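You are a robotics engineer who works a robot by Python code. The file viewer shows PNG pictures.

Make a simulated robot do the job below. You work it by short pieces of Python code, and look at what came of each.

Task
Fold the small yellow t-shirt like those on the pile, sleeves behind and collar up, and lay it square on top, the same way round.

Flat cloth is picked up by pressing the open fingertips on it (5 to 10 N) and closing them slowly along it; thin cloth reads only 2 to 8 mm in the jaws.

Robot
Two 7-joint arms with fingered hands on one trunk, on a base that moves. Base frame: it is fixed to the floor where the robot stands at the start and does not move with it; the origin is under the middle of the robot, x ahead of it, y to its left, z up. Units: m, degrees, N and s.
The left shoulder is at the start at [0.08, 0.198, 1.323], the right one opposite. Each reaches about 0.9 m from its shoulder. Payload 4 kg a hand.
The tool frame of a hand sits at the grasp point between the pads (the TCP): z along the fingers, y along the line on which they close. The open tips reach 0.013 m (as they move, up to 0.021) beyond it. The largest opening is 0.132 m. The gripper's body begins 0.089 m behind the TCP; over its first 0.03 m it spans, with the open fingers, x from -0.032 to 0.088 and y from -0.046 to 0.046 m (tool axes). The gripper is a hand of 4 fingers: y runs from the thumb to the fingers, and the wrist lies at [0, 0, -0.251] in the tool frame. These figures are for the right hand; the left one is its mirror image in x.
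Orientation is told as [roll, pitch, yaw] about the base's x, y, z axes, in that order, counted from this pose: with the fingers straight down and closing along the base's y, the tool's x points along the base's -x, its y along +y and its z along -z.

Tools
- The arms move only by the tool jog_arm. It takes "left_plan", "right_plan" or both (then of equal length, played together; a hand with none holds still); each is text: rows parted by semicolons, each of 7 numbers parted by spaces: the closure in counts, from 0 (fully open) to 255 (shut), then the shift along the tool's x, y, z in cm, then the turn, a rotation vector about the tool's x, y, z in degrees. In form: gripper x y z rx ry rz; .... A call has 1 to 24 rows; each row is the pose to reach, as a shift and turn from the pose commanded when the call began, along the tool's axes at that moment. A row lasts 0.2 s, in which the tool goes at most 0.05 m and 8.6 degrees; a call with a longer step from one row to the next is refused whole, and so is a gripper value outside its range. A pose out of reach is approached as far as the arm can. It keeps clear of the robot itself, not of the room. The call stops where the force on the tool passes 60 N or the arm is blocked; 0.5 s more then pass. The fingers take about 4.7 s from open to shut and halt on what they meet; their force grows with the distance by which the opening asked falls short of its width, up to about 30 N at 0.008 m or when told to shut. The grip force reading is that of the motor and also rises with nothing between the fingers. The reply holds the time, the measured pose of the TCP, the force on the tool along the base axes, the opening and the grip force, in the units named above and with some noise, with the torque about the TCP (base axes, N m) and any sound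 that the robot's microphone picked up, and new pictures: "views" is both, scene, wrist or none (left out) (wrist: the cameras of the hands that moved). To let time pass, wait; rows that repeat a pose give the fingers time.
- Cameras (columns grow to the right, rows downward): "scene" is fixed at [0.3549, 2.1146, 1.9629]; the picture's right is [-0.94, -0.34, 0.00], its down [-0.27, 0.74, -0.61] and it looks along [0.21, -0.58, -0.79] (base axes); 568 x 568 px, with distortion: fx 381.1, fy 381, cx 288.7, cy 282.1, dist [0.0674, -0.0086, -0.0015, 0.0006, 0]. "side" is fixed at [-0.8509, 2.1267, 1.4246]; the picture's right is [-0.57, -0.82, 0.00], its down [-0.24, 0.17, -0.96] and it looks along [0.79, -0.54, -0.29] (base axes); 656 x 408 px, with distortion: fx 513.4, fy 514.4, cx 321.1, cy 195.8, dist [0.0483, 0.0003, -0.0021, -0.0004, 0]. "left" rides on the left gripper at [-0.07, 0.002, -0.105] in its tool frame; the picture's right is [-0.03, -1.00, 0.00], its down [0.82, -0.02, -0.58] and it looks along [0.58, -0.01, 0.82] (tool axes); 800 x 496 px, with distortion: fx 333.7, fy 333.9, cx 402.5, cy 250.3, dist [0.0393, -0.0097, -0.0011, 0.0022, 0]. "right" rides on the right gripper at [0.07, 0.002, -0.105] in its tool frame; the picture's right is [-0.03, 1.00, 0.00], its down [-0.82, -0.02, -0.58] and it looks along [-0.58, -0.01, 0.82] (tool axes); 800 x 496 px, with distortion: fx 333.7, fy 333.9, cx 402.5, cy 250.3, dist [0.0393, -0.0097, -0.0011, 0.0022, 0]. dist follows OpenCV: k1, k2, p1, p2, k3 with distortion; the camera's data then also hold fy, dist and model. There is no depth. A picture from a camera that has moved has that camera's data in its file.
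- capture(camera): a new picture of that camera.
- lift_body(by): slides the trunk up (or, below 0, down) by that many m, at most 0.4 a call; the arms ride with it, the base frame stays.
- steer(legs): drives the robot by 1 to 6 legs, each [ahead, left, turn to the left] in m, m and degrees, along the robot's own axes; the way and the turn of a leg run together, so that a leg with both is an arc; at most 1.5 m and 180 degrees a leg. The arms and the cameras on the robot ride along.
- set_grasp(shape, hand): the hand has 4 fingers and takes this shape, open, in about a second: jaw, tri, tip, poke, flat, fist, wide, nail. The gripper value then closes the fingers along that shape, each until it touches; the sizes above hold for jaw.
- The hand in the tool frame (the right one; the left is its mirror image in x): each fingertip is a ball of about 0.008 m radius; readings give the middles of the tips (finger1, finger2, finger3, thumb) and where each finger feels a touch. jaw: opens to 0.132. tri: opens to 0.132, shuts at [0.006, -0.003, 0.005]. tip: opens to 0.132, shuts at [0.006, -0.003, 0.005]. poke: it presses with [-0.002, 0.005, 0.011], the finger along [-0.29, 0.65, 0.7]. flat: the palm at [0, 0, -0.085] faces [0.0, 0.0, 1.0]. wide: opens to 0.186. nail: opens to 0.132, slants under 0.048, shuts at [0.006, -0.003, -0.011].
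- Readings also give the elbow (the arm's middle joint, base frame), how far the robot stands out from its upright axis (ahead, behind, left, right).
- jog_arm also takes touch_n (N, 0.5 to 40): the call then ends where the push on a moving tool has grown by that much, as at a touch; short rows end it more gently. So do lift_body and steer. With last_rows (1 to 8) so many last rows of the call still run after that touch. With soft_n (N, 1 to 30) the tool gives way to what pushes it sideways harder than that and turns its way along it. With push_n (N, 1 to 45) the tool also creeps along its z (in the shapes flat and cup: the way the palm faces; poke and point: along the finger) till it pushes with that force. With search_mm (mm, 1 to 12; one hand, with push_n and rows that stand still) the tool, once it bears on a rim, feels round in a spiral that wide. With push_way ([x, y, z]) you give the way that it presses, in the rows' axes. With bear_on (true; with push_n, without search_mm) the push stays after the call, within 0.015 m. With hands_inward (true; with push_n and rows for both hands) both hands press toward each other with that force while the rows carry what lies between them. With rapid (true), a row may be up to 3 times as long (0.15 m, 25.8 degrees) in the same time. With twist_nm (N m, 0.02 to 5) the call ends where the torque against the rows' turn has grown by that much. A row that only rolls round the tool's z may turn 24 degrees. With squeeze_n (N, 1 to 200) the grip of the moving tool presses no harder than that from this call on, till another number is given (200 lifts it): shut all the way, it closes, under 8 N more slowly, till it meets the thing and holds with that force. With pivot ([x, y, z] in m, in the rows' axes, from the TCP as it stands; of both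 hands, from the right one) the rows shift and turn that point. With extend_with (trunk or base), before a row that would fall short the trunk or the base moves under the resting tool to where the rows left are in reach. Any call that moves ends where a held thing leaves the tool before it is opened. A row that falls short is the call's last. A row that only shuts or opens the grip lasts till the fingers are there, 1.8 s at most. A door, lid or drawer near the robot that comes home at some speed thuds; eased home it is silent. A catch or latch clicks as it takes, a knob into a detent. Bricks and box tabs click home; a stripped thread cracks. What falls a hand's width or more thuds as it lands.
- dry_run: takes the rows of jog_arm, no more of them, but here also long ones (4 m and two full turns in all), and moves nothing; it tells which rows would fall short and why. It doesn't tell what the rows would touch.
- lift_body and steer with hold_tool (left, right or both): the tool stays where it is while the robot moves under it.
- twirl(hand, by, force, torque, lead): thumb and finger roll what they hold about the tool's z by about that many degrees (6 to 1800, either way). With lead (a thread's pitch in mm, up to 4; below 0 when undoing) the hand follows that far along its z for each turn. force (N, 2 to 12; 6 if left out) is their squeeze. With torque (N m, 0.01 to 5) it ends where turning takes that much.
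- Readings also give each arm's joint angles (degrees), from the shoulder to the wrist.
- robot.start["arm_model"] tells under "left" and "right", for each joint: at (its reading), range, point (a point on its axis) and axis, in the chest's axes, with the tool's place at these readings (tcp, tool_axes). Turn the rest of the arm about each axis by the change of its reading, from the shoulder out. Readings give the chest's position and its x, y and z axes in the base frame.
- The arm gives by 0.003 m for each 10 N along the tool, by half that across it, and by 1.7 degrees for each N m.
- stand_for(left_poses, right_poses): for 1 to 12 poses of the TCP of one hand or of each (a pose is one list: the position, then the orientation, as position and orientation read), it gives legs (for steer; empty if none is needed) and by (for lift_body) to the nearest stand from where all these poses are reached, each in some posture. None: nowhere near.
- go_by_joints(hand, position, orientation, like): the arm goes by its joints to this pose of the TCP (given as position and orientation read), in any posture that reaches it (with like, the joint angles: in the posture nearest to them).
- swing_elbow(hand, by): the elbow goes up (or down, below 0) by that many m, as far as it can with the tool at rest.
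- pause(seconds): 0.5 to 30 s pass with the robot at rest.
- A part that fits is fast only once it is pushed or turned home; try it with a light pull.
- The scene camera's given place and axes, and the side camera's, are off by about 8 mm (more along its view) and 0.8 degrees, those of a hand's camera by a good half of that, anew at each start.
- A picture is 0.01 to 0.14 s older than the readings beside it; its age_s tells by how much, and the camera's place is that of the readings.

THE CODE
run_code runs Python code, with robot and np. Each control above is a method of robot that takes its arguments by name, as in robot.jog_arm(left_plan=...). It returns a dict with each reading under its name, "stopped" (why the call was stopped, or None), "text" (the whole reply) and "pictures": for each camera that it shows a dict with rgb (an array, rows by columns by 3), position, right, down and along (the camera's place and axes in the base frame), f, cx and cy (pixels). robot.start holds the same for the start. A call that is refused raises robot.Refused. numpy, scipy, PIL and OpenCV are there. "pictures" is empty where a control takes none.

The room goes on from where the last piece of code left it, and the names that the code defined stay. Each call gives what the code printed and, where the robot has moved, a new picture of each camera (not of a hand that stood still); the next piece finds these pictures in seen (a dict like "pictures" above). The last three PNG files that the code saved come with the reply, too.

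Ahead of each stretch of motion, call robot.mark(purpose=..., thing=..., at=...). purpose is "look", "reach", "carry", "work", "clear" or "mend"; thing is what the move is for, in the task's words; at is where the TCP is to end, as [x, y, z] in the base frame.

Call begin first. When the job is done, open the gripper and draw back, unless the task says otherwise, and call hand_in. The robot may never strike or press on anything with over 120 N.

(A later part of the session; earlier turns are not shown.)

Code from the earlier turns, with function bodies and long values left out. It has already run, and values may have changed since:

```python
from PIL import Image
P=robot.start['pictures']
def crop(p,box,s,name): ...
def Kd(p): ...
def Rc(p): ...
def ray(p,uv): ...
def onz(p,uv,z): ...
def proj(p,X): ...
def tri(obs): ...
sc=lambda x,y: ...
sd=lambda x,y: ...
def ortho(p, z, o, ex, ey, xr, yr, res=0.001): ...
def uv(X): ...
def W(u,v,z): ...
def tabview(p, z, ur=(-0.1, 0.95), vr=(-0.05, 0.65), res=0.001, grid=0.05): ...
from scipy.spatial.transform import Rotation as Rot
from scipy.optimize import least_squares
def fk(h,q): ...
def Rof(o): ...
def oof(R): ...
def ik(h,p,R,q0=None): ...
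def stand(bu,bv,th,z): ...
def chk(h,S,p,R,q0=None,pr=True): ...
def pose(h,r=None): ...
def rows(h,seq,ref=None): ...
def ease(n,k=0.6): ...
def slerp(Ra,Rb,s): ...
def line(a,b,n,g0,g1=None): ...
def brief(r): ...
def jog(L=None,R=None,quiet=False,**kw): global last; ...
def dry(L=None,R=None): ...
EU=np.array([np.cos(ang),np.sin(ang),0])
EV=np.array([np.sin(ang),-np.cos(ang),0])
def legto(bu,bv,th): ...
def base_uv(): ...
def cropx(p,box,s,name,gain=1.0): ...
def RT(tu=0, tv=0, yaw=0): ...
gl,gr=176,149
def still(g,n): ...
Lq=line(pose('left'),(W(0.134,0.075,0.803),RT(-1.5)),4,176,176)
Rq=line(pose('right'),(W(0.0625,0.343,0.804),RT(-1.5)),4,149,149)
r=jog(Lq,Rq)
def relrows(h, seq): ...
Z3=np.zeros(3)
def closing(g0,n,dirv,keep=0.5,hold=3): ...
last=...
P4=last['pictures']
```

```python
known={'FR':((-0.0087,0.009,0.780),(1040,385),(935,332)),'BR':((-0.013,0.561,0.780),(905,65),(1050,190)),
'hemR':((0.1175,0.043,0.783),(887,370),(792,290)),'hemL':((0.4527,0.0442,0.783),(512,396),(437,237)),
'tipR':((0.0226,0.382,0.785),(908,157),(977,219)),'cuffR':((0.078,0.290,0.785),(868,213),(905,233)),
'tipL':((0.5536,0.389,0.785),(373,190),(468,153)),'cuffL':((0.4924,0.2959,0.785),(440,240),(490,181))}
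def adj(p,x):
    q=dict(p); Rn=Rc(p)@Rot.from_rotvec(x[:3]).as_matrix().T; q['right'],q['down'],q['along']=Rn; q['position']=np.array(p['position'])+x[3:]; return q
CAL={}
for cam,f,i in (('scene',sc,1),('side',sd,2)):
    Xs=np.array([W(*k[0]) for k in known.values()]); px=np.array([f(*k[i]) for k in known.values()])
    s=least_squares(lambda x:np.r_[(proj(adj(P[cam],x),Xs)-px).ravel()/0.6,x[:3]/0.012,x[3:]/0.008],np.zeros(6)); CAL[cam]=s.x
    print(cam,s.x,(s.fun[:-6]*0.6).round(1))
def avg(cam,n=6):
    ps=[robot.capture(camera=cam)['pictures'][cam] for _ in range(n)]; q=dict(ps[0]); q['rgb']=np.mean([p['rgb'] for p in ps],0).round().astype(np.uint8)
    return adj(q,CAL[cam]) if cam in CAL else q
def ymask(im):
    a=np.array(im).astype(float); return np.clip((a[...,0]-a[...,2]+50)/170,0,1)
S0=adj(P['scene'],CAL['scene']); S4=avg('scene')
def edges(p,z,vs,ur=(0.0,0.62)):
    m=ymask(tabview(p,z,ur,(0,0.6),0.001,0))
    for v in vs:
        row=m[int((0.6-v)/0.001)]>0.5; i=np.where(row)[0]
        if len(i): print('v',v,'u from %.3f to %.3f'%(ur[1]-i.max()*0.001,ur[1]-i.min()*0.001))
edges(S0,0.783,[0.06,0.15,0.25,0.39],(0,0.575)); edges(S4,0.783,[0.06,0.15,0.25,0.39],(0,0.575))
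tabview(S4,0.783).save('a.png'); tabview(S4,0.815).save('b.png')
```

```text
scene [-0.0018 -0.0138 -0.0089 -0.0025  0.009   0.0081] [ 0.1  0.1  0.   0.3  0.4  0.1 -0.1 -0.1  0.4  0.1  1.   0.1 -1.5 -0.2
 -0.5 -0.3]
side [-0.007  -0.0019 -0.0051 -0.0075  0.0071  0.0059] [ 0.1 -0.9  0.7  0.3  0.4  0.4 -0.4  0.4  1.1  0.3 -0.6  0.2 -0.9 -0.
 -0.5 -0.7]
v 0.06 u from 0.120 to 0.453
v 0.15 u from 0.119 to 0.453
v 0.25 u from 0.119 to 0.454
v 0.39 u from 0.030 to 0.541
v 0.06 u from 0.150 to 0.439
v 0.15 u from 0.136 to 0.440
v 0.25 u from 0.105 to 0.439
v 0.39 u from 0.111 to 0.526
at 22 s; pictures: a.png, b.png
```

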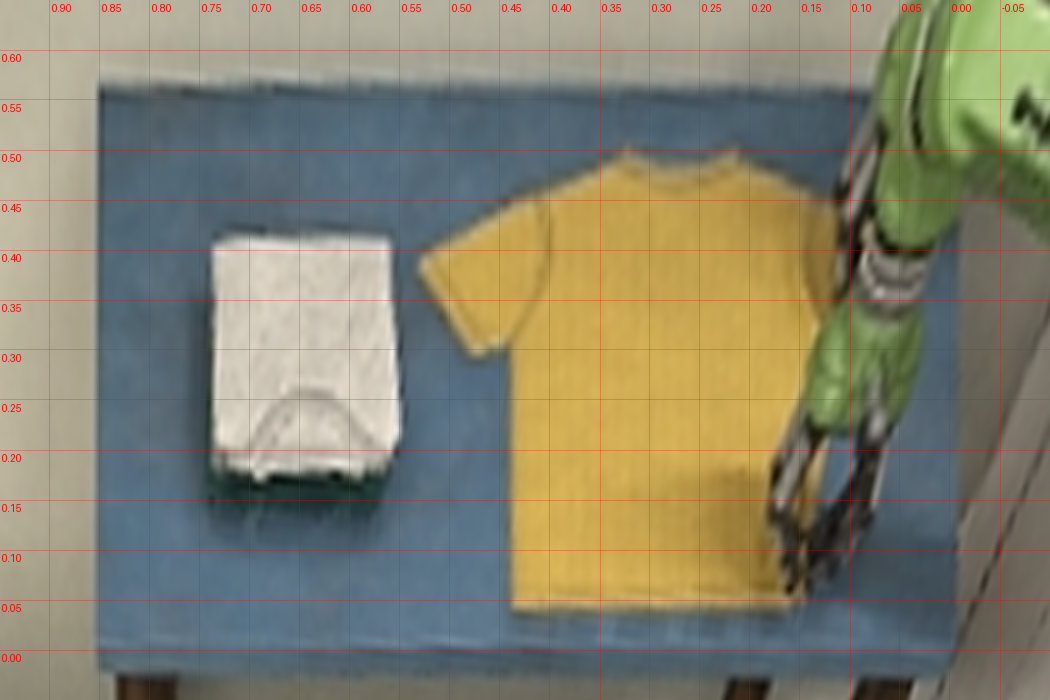

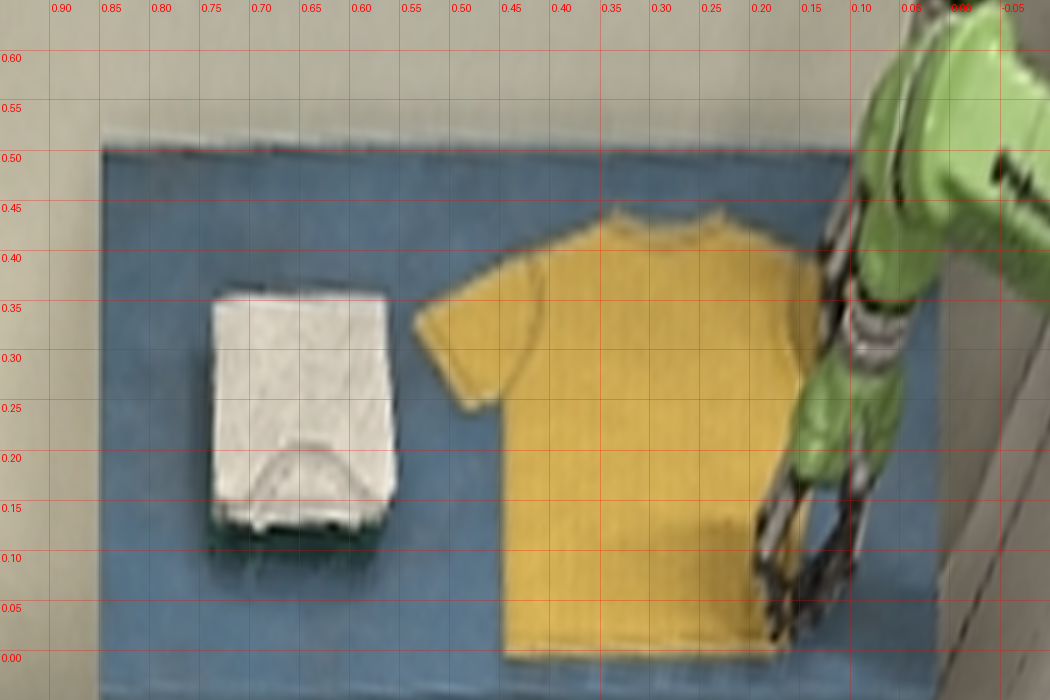

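```python
def intool(p,h,px,x,r=None):
    o,v=ray(p,px); t,Rr=pose(h,r); o=Rr.T@(o-t); v=Rr.T@v; return o+v*(x-o[0])/v[0]
for px,x in [((313,192),-0.028),((326,285),0.008),((222,248),-0.03),((470,207),-0.028),((468,288),0.008)]: print(intool(P4['left'],'left',px,x))
def arc(p0,uf,xe,hmax,ze,n,t0,t1,g=255,ve=None):
    u0,v0,z0=uv(p0); x0=u0-uf; out=[]; ve=v0 if ve is None else ve
    for s in ease(n,0.5):
        ph=np.pi*s; c=np.cos(ph); x=x0*c if c>0 else -xe*c
        z=z0+(ze-z0)*s+hmax*np.sin(ph)**1.15
        out.append((g,W(uf+x,v0+(ve-v0)*s,z),RT(t0+(t1-t0)*np.clip((s-0.2)/0.7,0,1))))
    return out
Lq=arc(pose('left')[0],0.183,0.036,0.042,0.806,18,0,15)
Rq=arc(pose('right')[0],0.183,0.098,0.088,0.806,18,0,15)
print(np.array([np.r_[uv(a[1]),uv(b[1])] for a,b in zip(Lq,Rq)]))
print(dry(Lq,Rq))
```

```text
[-0.028   0.0263 -0.0176]
[ 0.008   0.0267 -0.0166]
[-0.03    0.0377 -0.049 ]
[-0.028  -0.0176 -0.0248]
[ 0.008  -0.0232 -0.0169]
[[0.1514 0.0752 0.7958 0.0878 0.343  0.7984]
 [0.1521 0.0752 0.8007 0.0897 0.343  0.8082]
 [0.1534 0.0752 0.8069 0.0937 0.343  0.8205]
 [0.1557 0.0752 0.814  0.1006 0.343  0.8346]
 [0.1591 0.0752 0.8214 0.1109 0.343  0.8493]
 [0.1637 0.0752 0.8286 0.1248 0.343  0.8634]
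 [0.1694 0.0752 0.8347 0.142  0.343  0.8752]
 [0.176  0.0752 0.839  0.1618 0.343  0.8834]
 [0.183  0.0752 0.8412 0.183  0.343  0.8869]
 [0.191  0.0752 0.841  0.2047 0.343  0.8854]
 [0.1984 0.0752 0.8385 0.225  0.343  0.8792]
 [0.2049 0.0752 0.8342 0.2427 0.343  0.8693]
 [0.2101 0.0752 0.8288 0.2569 0.343  0.857 ]
 [0.214  0.0752 0.823  0.2674 0.343  0.844 ]
 [0.2166 0.0752 0.8173 0.2745 0.343  0.8314]
 [0.2181 0.0752 0.8124 0.2786 0.343  0.8204]
 [0.2188 0.0752 0.8085 0.2805 0.343  0.8117]
 [0.219  0.0752 0.806  0.281  0.343  0.806 ]]
every row is in reach
left fingertips at the last pose, as now bent (base frame): [[0.607, 0.293, 0.802], [0.622, 0.26, 0.802], [0.636, 0.266, 0.799], [0.622, 0.299, 0.799]]
right fingertips at the last pose, as now bent (base frame): [[0.789, 0.041, 0.803], [0.775, 0.074, 0.803], [0.787, 0.08, 0.8], [0.803, 0.047, 0.798]]
at 22 s; pictures: scene, side
```

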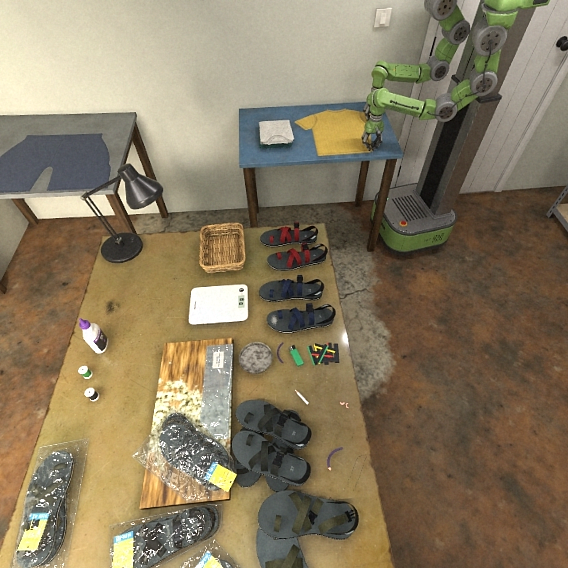

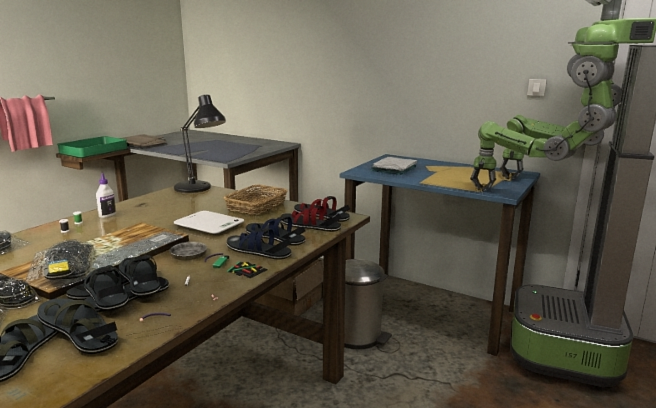

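```python
Lq=arc(pose('left')[0],0.183,0.036,0.042,0.806,18,0,22)
Rq=arc(pose('right')[0],0.183,0.098,0.088,0.806,18,0,22)
t=dry(Lq,Rq); print(t.split('\n')[0])
if t.startswith('every'):
    robot.mark(purpose='work',thing='small yellow t-shirt (fold first side and sleeve in)',at=W(0.281,0.343,0.806).tolist())
    r=jog(Lq[:10],Rq[:10],views='both')
    crop(avg('scene'),(230,90,410,180),6,'a.png'); crop(avg('side'),(380,125,550,215),6,'b.png')
```

```text
every row is in reach
t 24.2 stopped None base [0.2313, -0.013, 34.6] chest [0.2361, -0.013, 1.3118] out [0.58, 0.28, 0.29, 0.34]
  left uv [0.1933 0.075  0.837 ] o [11.9, 0.0, 113.9] F [0.6, 0.5, 0.3] w 0.0111 g 29.8 q [-23.0, 2.4, 49.2, 48.3, 125.0, 144.9, -44.9]
  right uv [0.2064 0.3434 0.8812] o [11.9, -0.2, 114.0] F [-0.7, 0.1, 0.0] w 0.0145 g 29.6 q [7.9, -22.4, 75.9, 51.4, 111.8, 158.4, -65.9]
at 25 s; pictures: scene, right, left, side, a.png, b.png
```

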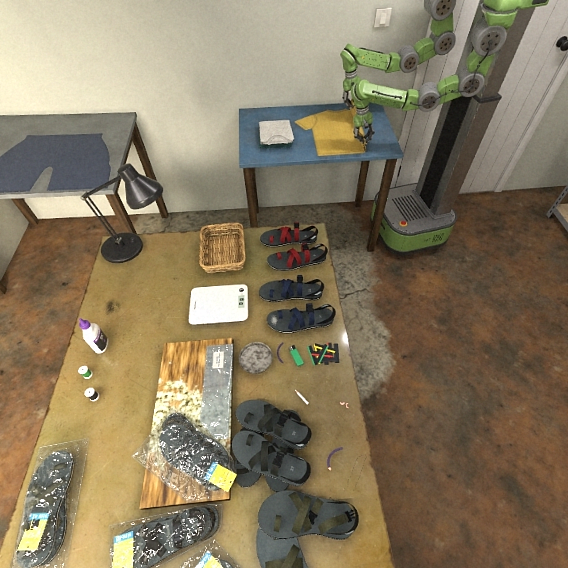

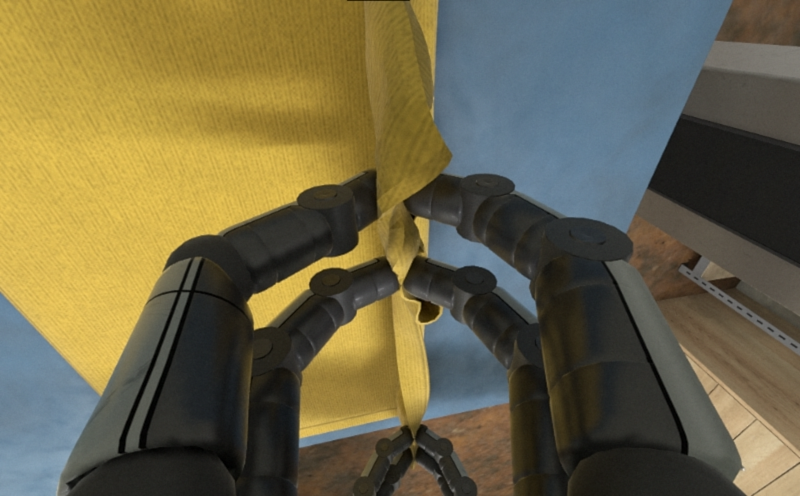

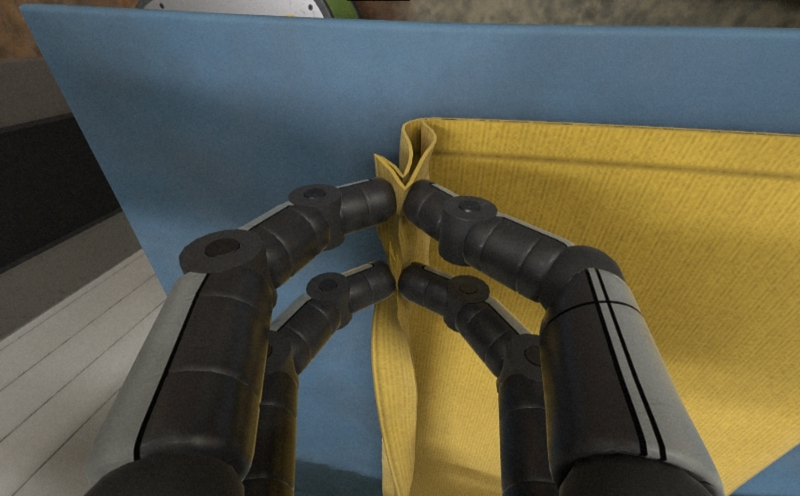

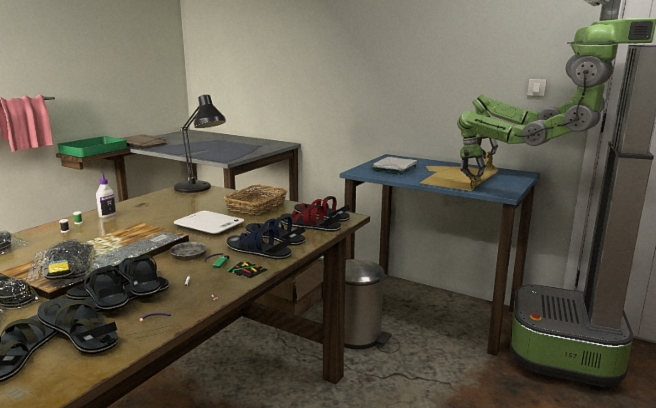

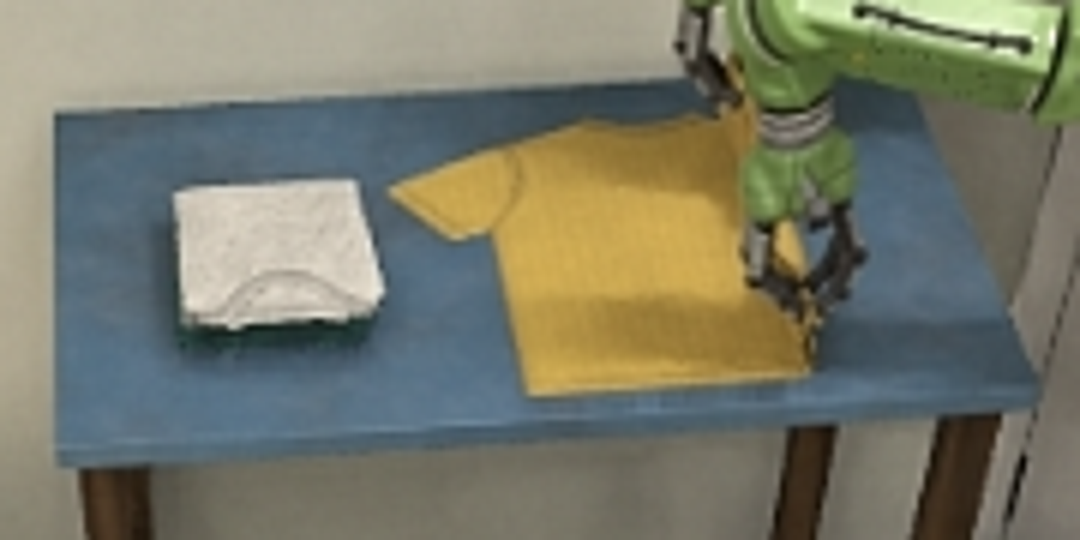

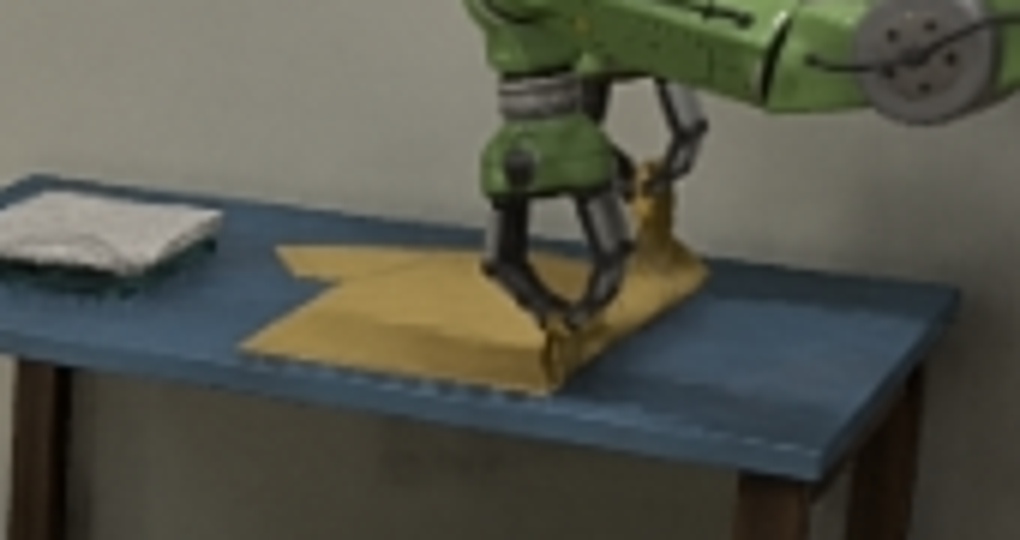

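```python
P5=last['pictures']
for px in [(402,130),(410,120),(424,119),(383,480)]: print('L',px,uv(onz(P5['left'],px,0.785)))
for px in [(438,5),(435,100),(430,400)]: print('R',px,uv(onz(P5['right'],px,0.786)))
S5=avg('scene'); edges(S5,0.783,[0.05,0.1,0.15,0.25,0.3,0.39],(0,0.575))
cropx(P5['left'],(340,100,500,260),6,'a.png')
```

```text
L (402, 130) [0.1814 0.0488 0.785 ]
L (410, 120) [0.185  0.0442 0.785 ]
L (424, 119) [0.1914 0.0433 0.785 ]
L (383, 480) [0.1681 0.4329 0.785 ]
R (438, 5) [0.1676 0.4137 0.786 ]
R (435, 100) [0.1675 0.3711 0.786 ]
R (430, 400) [0.1633 0.061  0.786 ]
v 0.05 u from 0.190 to 0.439
v 0.1 u from 0.176 to 0.439
v 0.15 u from 0.167 to 0.439
v 0.25 u from 0.156 to 0.439
v 0.3 u from 0.156 to 0.479
v 0.39 u from 0.165 to 0.525
at 25 s; pictures: a.png
```

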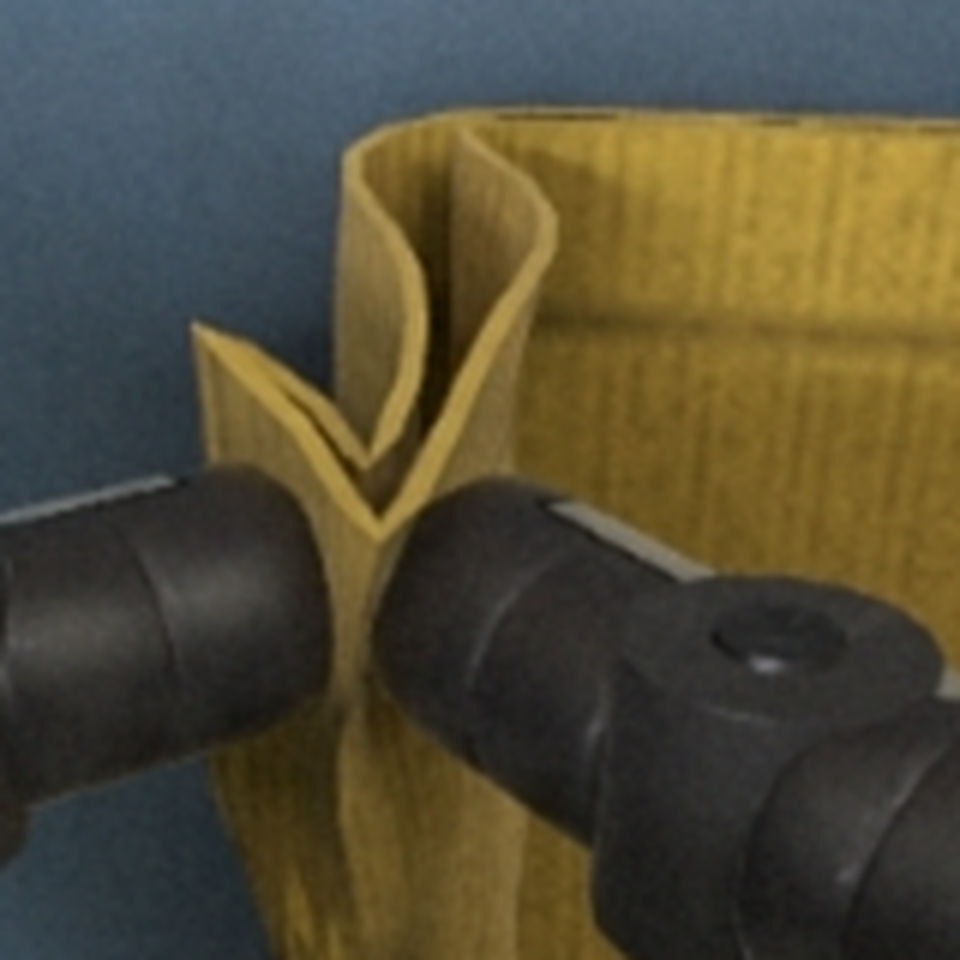

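```python
def arcdown(h,ue,ze,n,t0,t1,g=255):
    u0,v0,z0=uv(pose(h)[0]); out=[]
    for s in ease(n,0.5):
        ph=np.pi/2*s; a=0.35
        x=(1-a)*np.sin(ph)+a*s; y=(1-a)*np.cos(ph)+a*(1-s)
        out.append((g,W(u0+(ue-u0)*x,v0,ze+(z0-ze)*y),RT(t0+(t1-t0)*min(1,s/0.8))))
    return out
Lq=arcdown('left',0.230,0.805,9,11.9,22); Rq=arcdown('right',0.296,0.806,9,11.9,22)
t=dry(Lq,Rq); print(t.split('\n')[0])
if t.startswith('every'):
    r=jog(Lq,Rq,views='both')
    S5=avg('scene'); edges(S5,0.787,[0.05,0.1,0.15,0.25,0.3,0.39,0.45],(0,0.575))
    tabview(S5,0.787,(0,0.6),(0,0.6)).save('a.png'); crop(avg('side'),(380,125,550,215),6,'b.png')
```

```text
every row is in reach
t 27.8 stopped None base [0.2313, -0.013, 34.6] chest [0.2359, -0.0131, 1.3098] out [0.67, 0.28, 0.28, 0.36]
  left uv [0.2284 0.0748 0.8057] o [21.9, -0.2, 114.2] F [0.6, -0.9, -0.1] w 0.0111 g 29.9 q [-21.3, 29.7, 25.7, 30.5, 132.2, 136.9, -40.5]
  right uv [0.2956 0.3428 0.8069] o [21.8, -0.1, 114.1] F [0.4, 1.3, 1.3] w 0.0143 g 29.5 q [8.5, 22.0, 39.4, 23.6, 130.2, 135.6, -48.5]
v 0.05 u from 0.197 to 0.440
v 0.1 u from 0.219 to 0.440
v 0.15 u from 0.204 to 0.440
v 0.25 u from 0.248 to 0.440
v 0.3 u from 0.239 to 0.487
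v 0.39 u from 0.256 to 0.520
v 0.45 u from 0.267 to 0.401
at 29 s; pictures: scene, right, left, side, a.png, b.png
```

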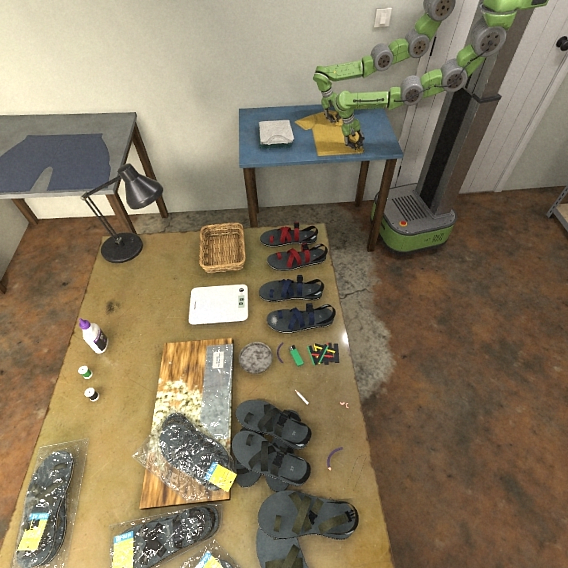

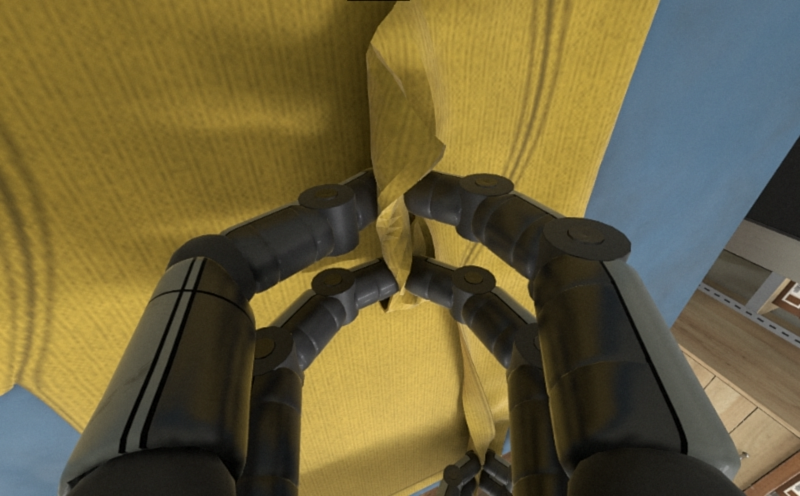

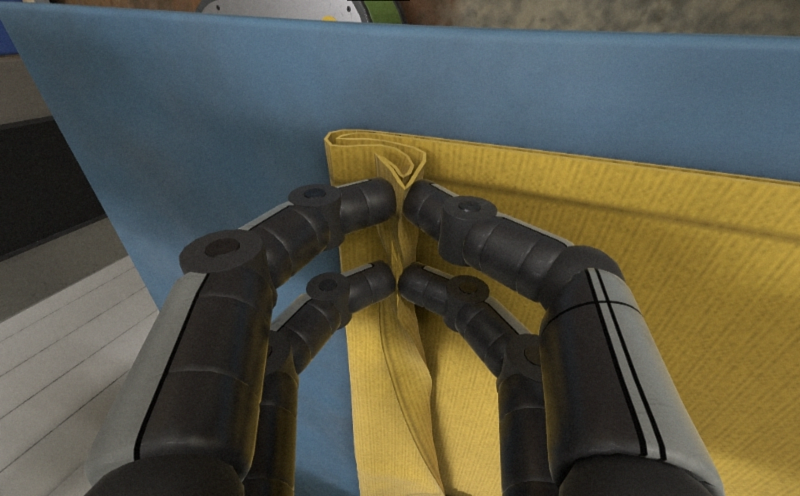

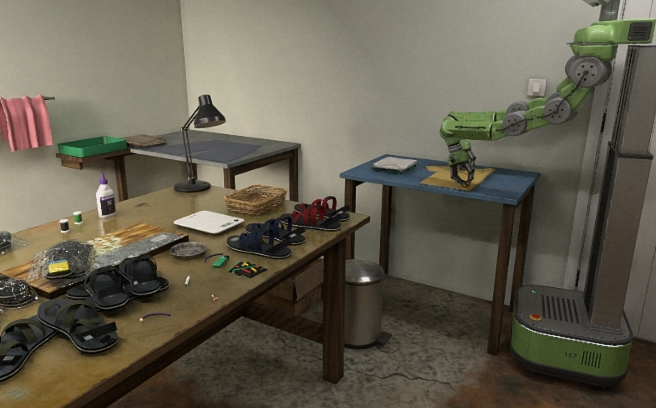

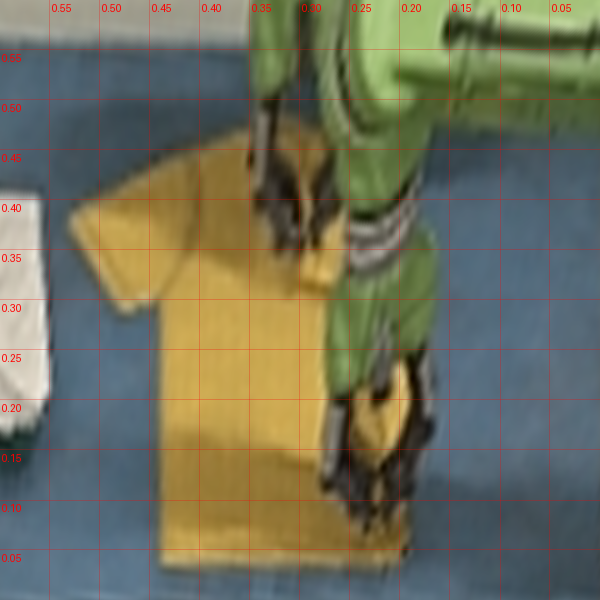

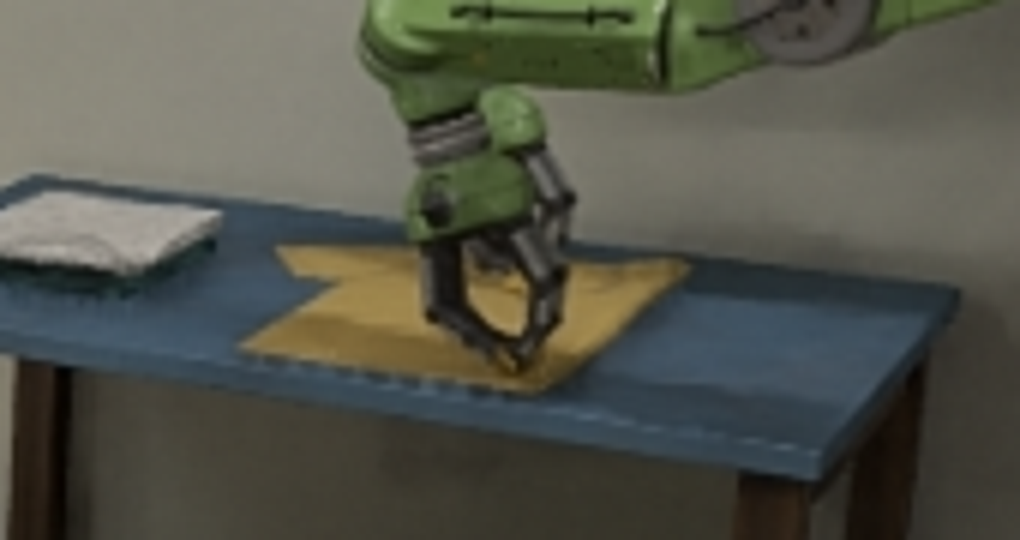

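```python
P5=last['pictures']
for px in [(325,138),(329,175),(341,300),(350,400),(357,490)]: print('L',px,uv(onz(P5['left'],px,0.787)))
for px in [(660,2),(625,95),(591,190),(510,430)]: print('R',px,uv(onz(P5['right'],px,0.787)))
tabview(P5['left'],0.787,(0.1,0.5),(0,0.5),0.0006).save('a.png'); tabview(P5['right'],0.787,(0.1,0.5),(0,0.5),0.0006).save('b.png')
tabview(avg('side'),0.787,(0.0,0.6),(0,0.6),0.001).save('c.png')
```

```text
L (325, 138) [0.1856 0.0473 0.787 ]
L (329, 175) [0.1857 0.0632 0.787 ]
L (341, 300) [0.1852 0.1381 0.787 ]
L (350, 400) [0.1843 0.2388 0.787 ]
L (357, 490) [0.1818 0.3989 0.787 ]
R (660, 2) [0.1785 0.4108 0.787 ]
R (625, 95) [0.1798 0.3778 0.787 ]
R (591, 190) [0.1806 0.3316 0.787 ]
R (510, 430) [0.1839 0.0805 0.787 ]
at 31 s; pictures: a.png, b.png, c.png
```

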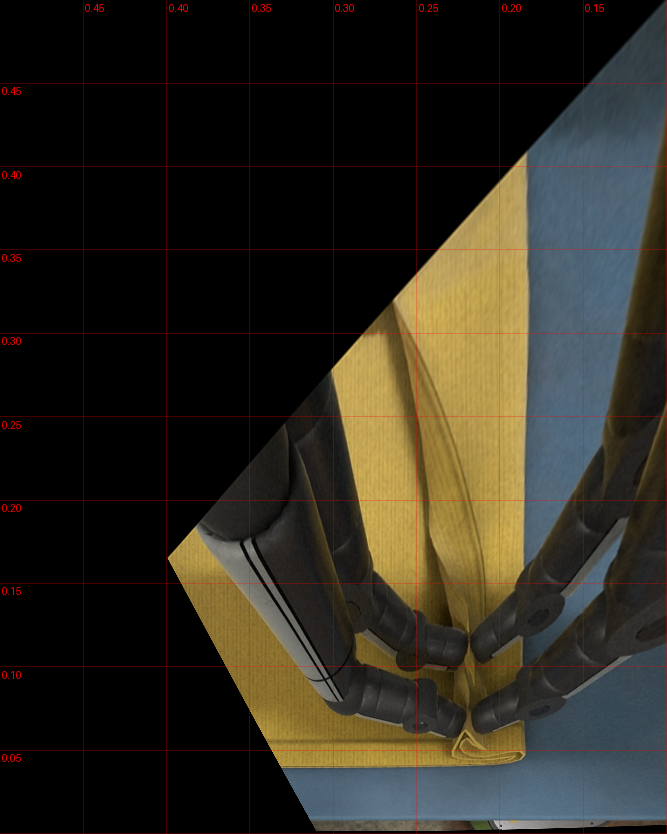

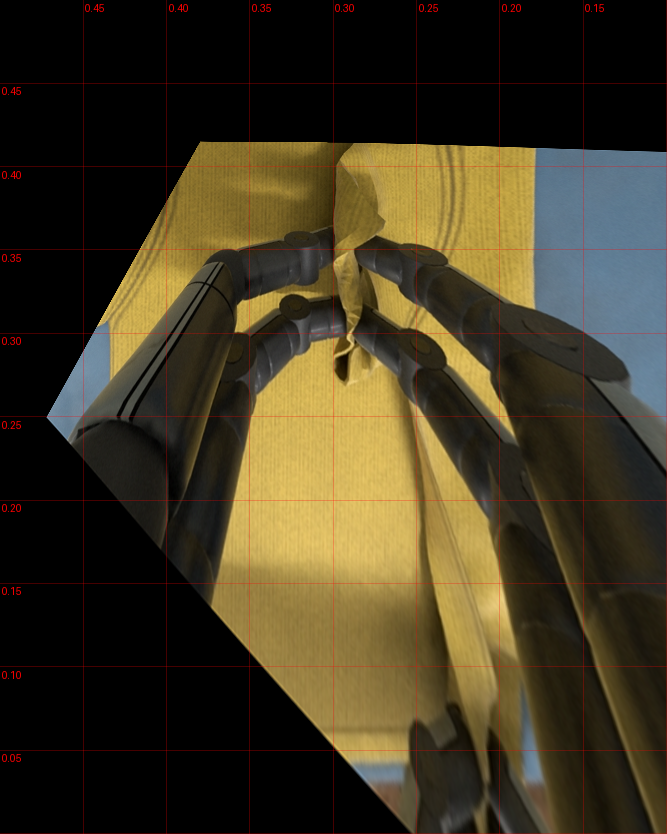

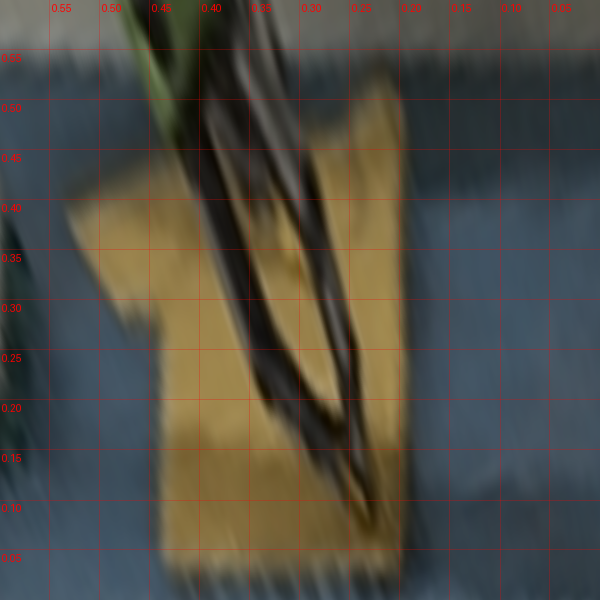

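```python
def wof(g): return (255-g)/255*0.132
def frombal(B,R,g,side):
    # TCP pose that puts the tips on tool side (+1/-1 of y) at B
    return B-R@np.array([0,side*(max(wof(g),0.002)/2+0.008),0.004])
def release(h,side,dirv,t0,g1,brush,goal,n2=9,rot=None):
    rot=rot or (lambda t:RT(t))
    p,Rr=pose(h); B0=p+Rr@np.array([0,side*0.009,0.003]); out=[]
    gs=[238,227,216,205,194,185,176,176,176,176]; gs=[max(g,g1) for g in gs]
    ge=[255,246,234,222,210,198,187,178,176,176]
    fw=np.array([0,0,0.02,0.08,0.18,0.32,0.48,0.66,0.84,1.0])*brush
    up=np.array([0,0,0,0,0,0.0005,0.001,0.003,0.006,0.011])
    ts=np.array([1,0.9,0.7,0.5,0.3,0.15,0.05,0,0,0])*t0
    for g,e,f,z,t in zip(gs,ge,fw,up,ts):
        R=rot(t); out.append((g,frombal(B0+dirv*f+[0,0,z],R,max(e,g1),side),R))
    a=out[-1][1]
    for s in ease(n2,0.4):
        q=a+(goal[0]-a)*s; q[2]=a[2]+(goal[0][2]-a[2])*np.sin(np.pi/2*s)
        out.append((g1,q,slerp(rot(0),goal[1],s)))
    return out
Lq=release('left',1,EU,22,176,0.04,(W(0.36,0.07,0.875),RT(0)),6)
Rq=release('right',1,EU,22,176,0.045,(W(0.43,0.343,0.875),RT(0)),6)
print(np.array([np.r_[a[0],uv(a[1]),uv(b[1])] for a,b in zip(Lq,Rq)]))
t=dry(Lq,Rq); print(t.split('\n')[0])
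if t.startswith('every'):
    robot.mark(purpose='clear',thing='small yellow t-shirt (let go of the first side)',at=W(0.43,0.343,0.875).tolist())
    r=jog(Lq,Rq,views='both'); P6=r['pictures']
    tabview(P6['left'],0.787,(0.1,0.8),(0,0.6),0.001).save('a.png'); tabview(P6['right'],0.787,(0.1,0.8),(0,0.6),0.001).save('b.png')
    crop(avg('side'),(380,125,550,215),6,'c.png')
```

```text
[[238.       0.2288   0.0748   0.8066   0.296    0.3428   0.8078]
 [227.       0.23     0.0748   0.8065   0.2972   0.3428   0.8077]
 [216.       0.2338   0.0748   0.8066   0.3011   0.3428   0.8077]
 [205.       0.2392   0.0748   0.807    0.3068   0.3428   0.8082]
 [194.       0.2461   0.0748   0.808    0.3142   0.3428   0.8092]
 [185.       0.2547   0.0748   0.8095   0.3235   0.3428   0.8106]
 [176.       0.2638   0.0748   0.8108   0.3334   0.3428   0.812 ]
 [176.       0.2733   0.0748   0.8133   0.3438   0.3428   0.8145]
 [176.       0.281    0.0748   0.8163   0.3524   0.3428   0.8175]
 [176.       0.2874   0.0748   0.8213   0.3596   0.3428   0.8225]
 [176.       0.2966   0.0742   0.8319   0.3685   0.3428   0.8329]
 [176.       0.3092   0.0734   0.8457   0.3807   0.3429   0.8463]
 [176.       0.3237   0.0724   0.8593   0.3948   0.3429   0.8596]
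 [176.       0.3382   0.0714   0.8691   0.4089   0.3429   0.8693]
 [176.       0.3508   0.0706   0.8739   0.4211   0.343    0.874 ]
 [176.       0.36     0.07     0.875    0.43     0.343    0.875 ]]
every row is in reach
t 34.6 stopped None base [0.2313, -0.013, 34.6] chest [0.2368, -0.0128, 1.3098] out [0.71, 0.28, 0.28, 0.38]
  left uv [0.3604 0.0698 0.8751] o [0.2, 0.2, 113.8] F [-0.2, -0.2, 0.8] w 0.0401 g 0.1 q [-20.0, 40.2, 21.0, 35.0, 140.2, 118.4, -31.0]
  right uv [0.4297 0.3433 0.8748] o [0.2, 0.1, 114.0] F [-1.1, -0.3, -0.3] w 0.0407 g 0.1 q [8.6, 33.8, 32.0, 30.0, 140.2, 117.8, -37.6]
at 35 s; pictures: scene, right, left, side, a.png, b.png, c.png
```

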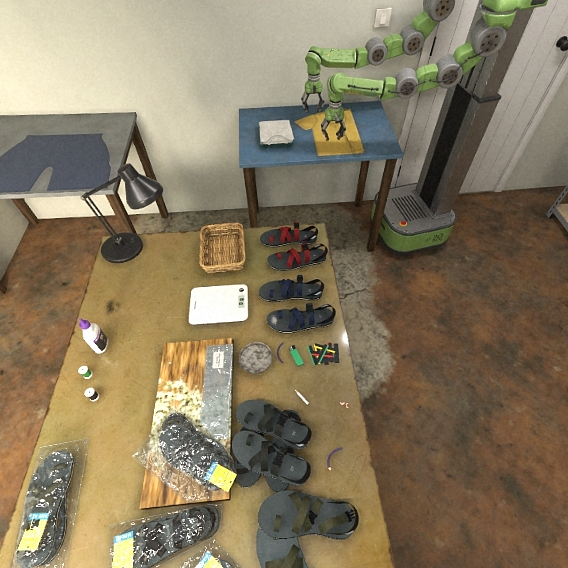

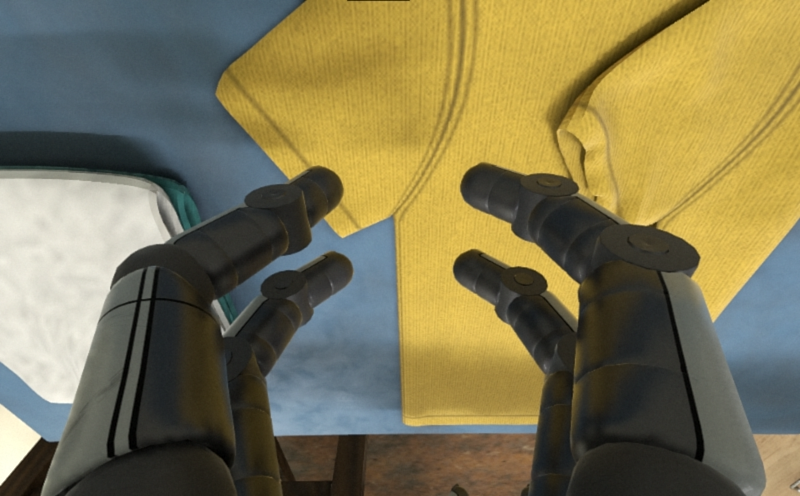

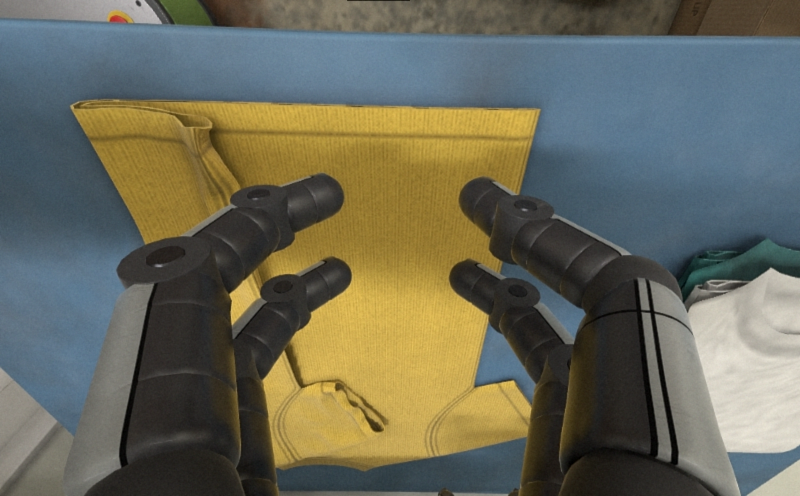

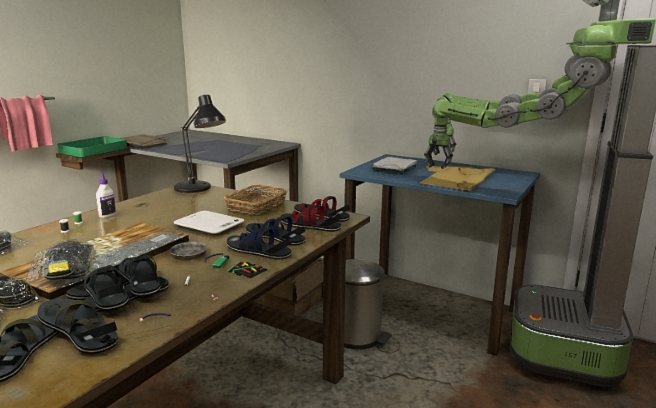

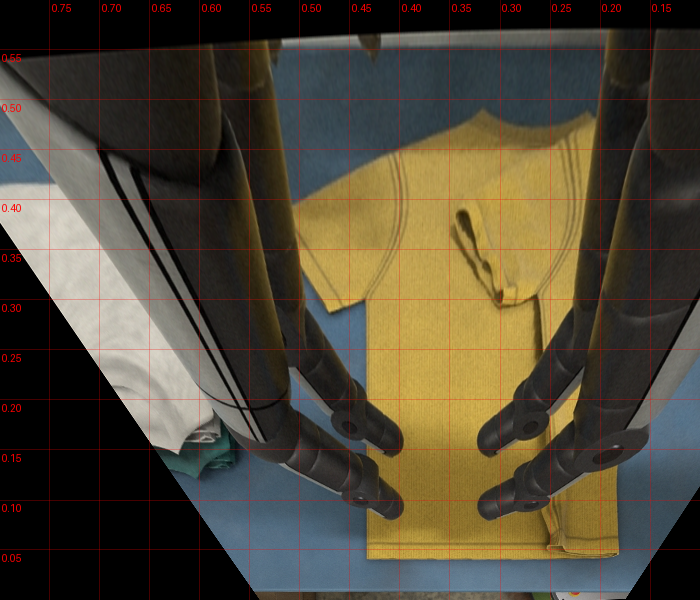

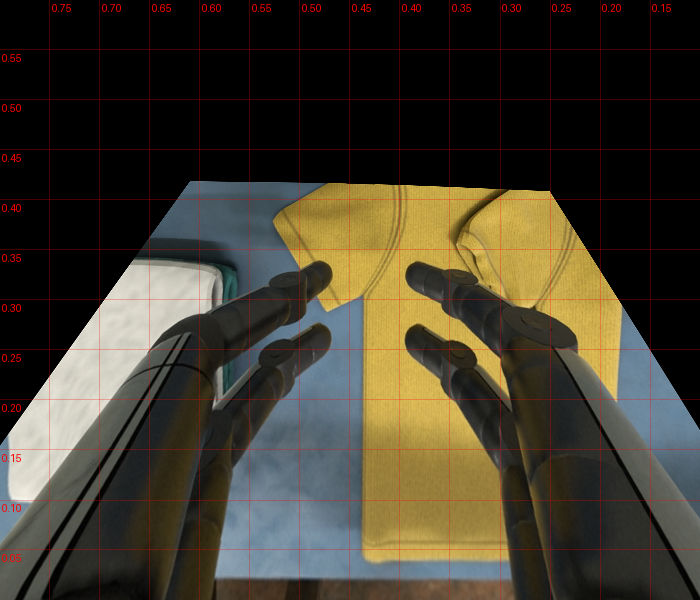

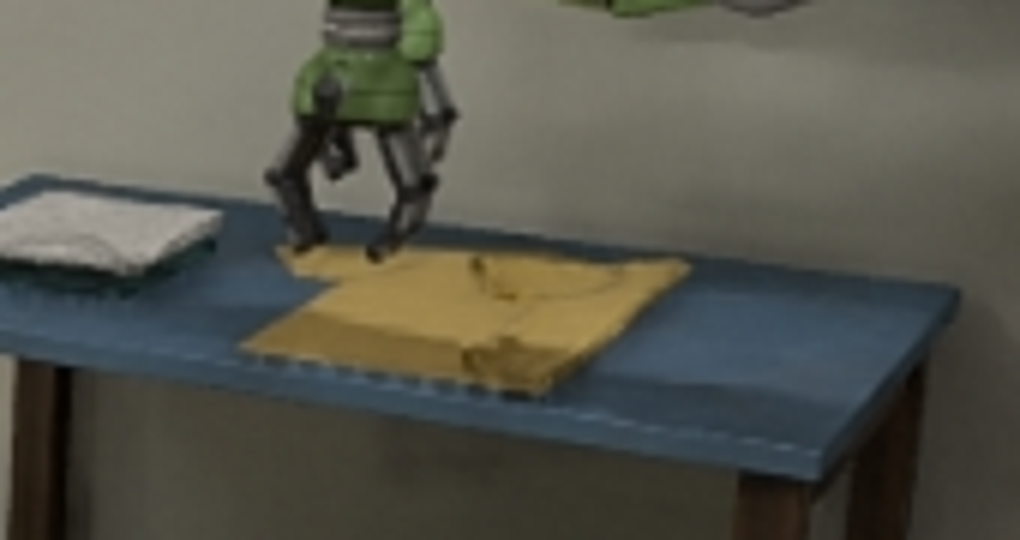

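```python
cropx(P6['left'],(660,225,800,465),4,'a.png'); cropx(P6['right'],(0,140,260,450),3,'b.png')
S6=avg('scene',10); D6=avg('side',10)
ims=[tabview(p,0.81,(0.5,0.8),(0.05,0.42),0.001) for p in (S6,D6,P6['left'],P6['right'])]
im=Image.new('RGB',(1200,370)); [im.paste(a,(300*i,0)) for i,a in enumerate(ims)]; im.resize((1500,462),Image.BICUBIC).save('c.png')
```

```text
at 35 s; pictures: a.png, b.png, c.png
```

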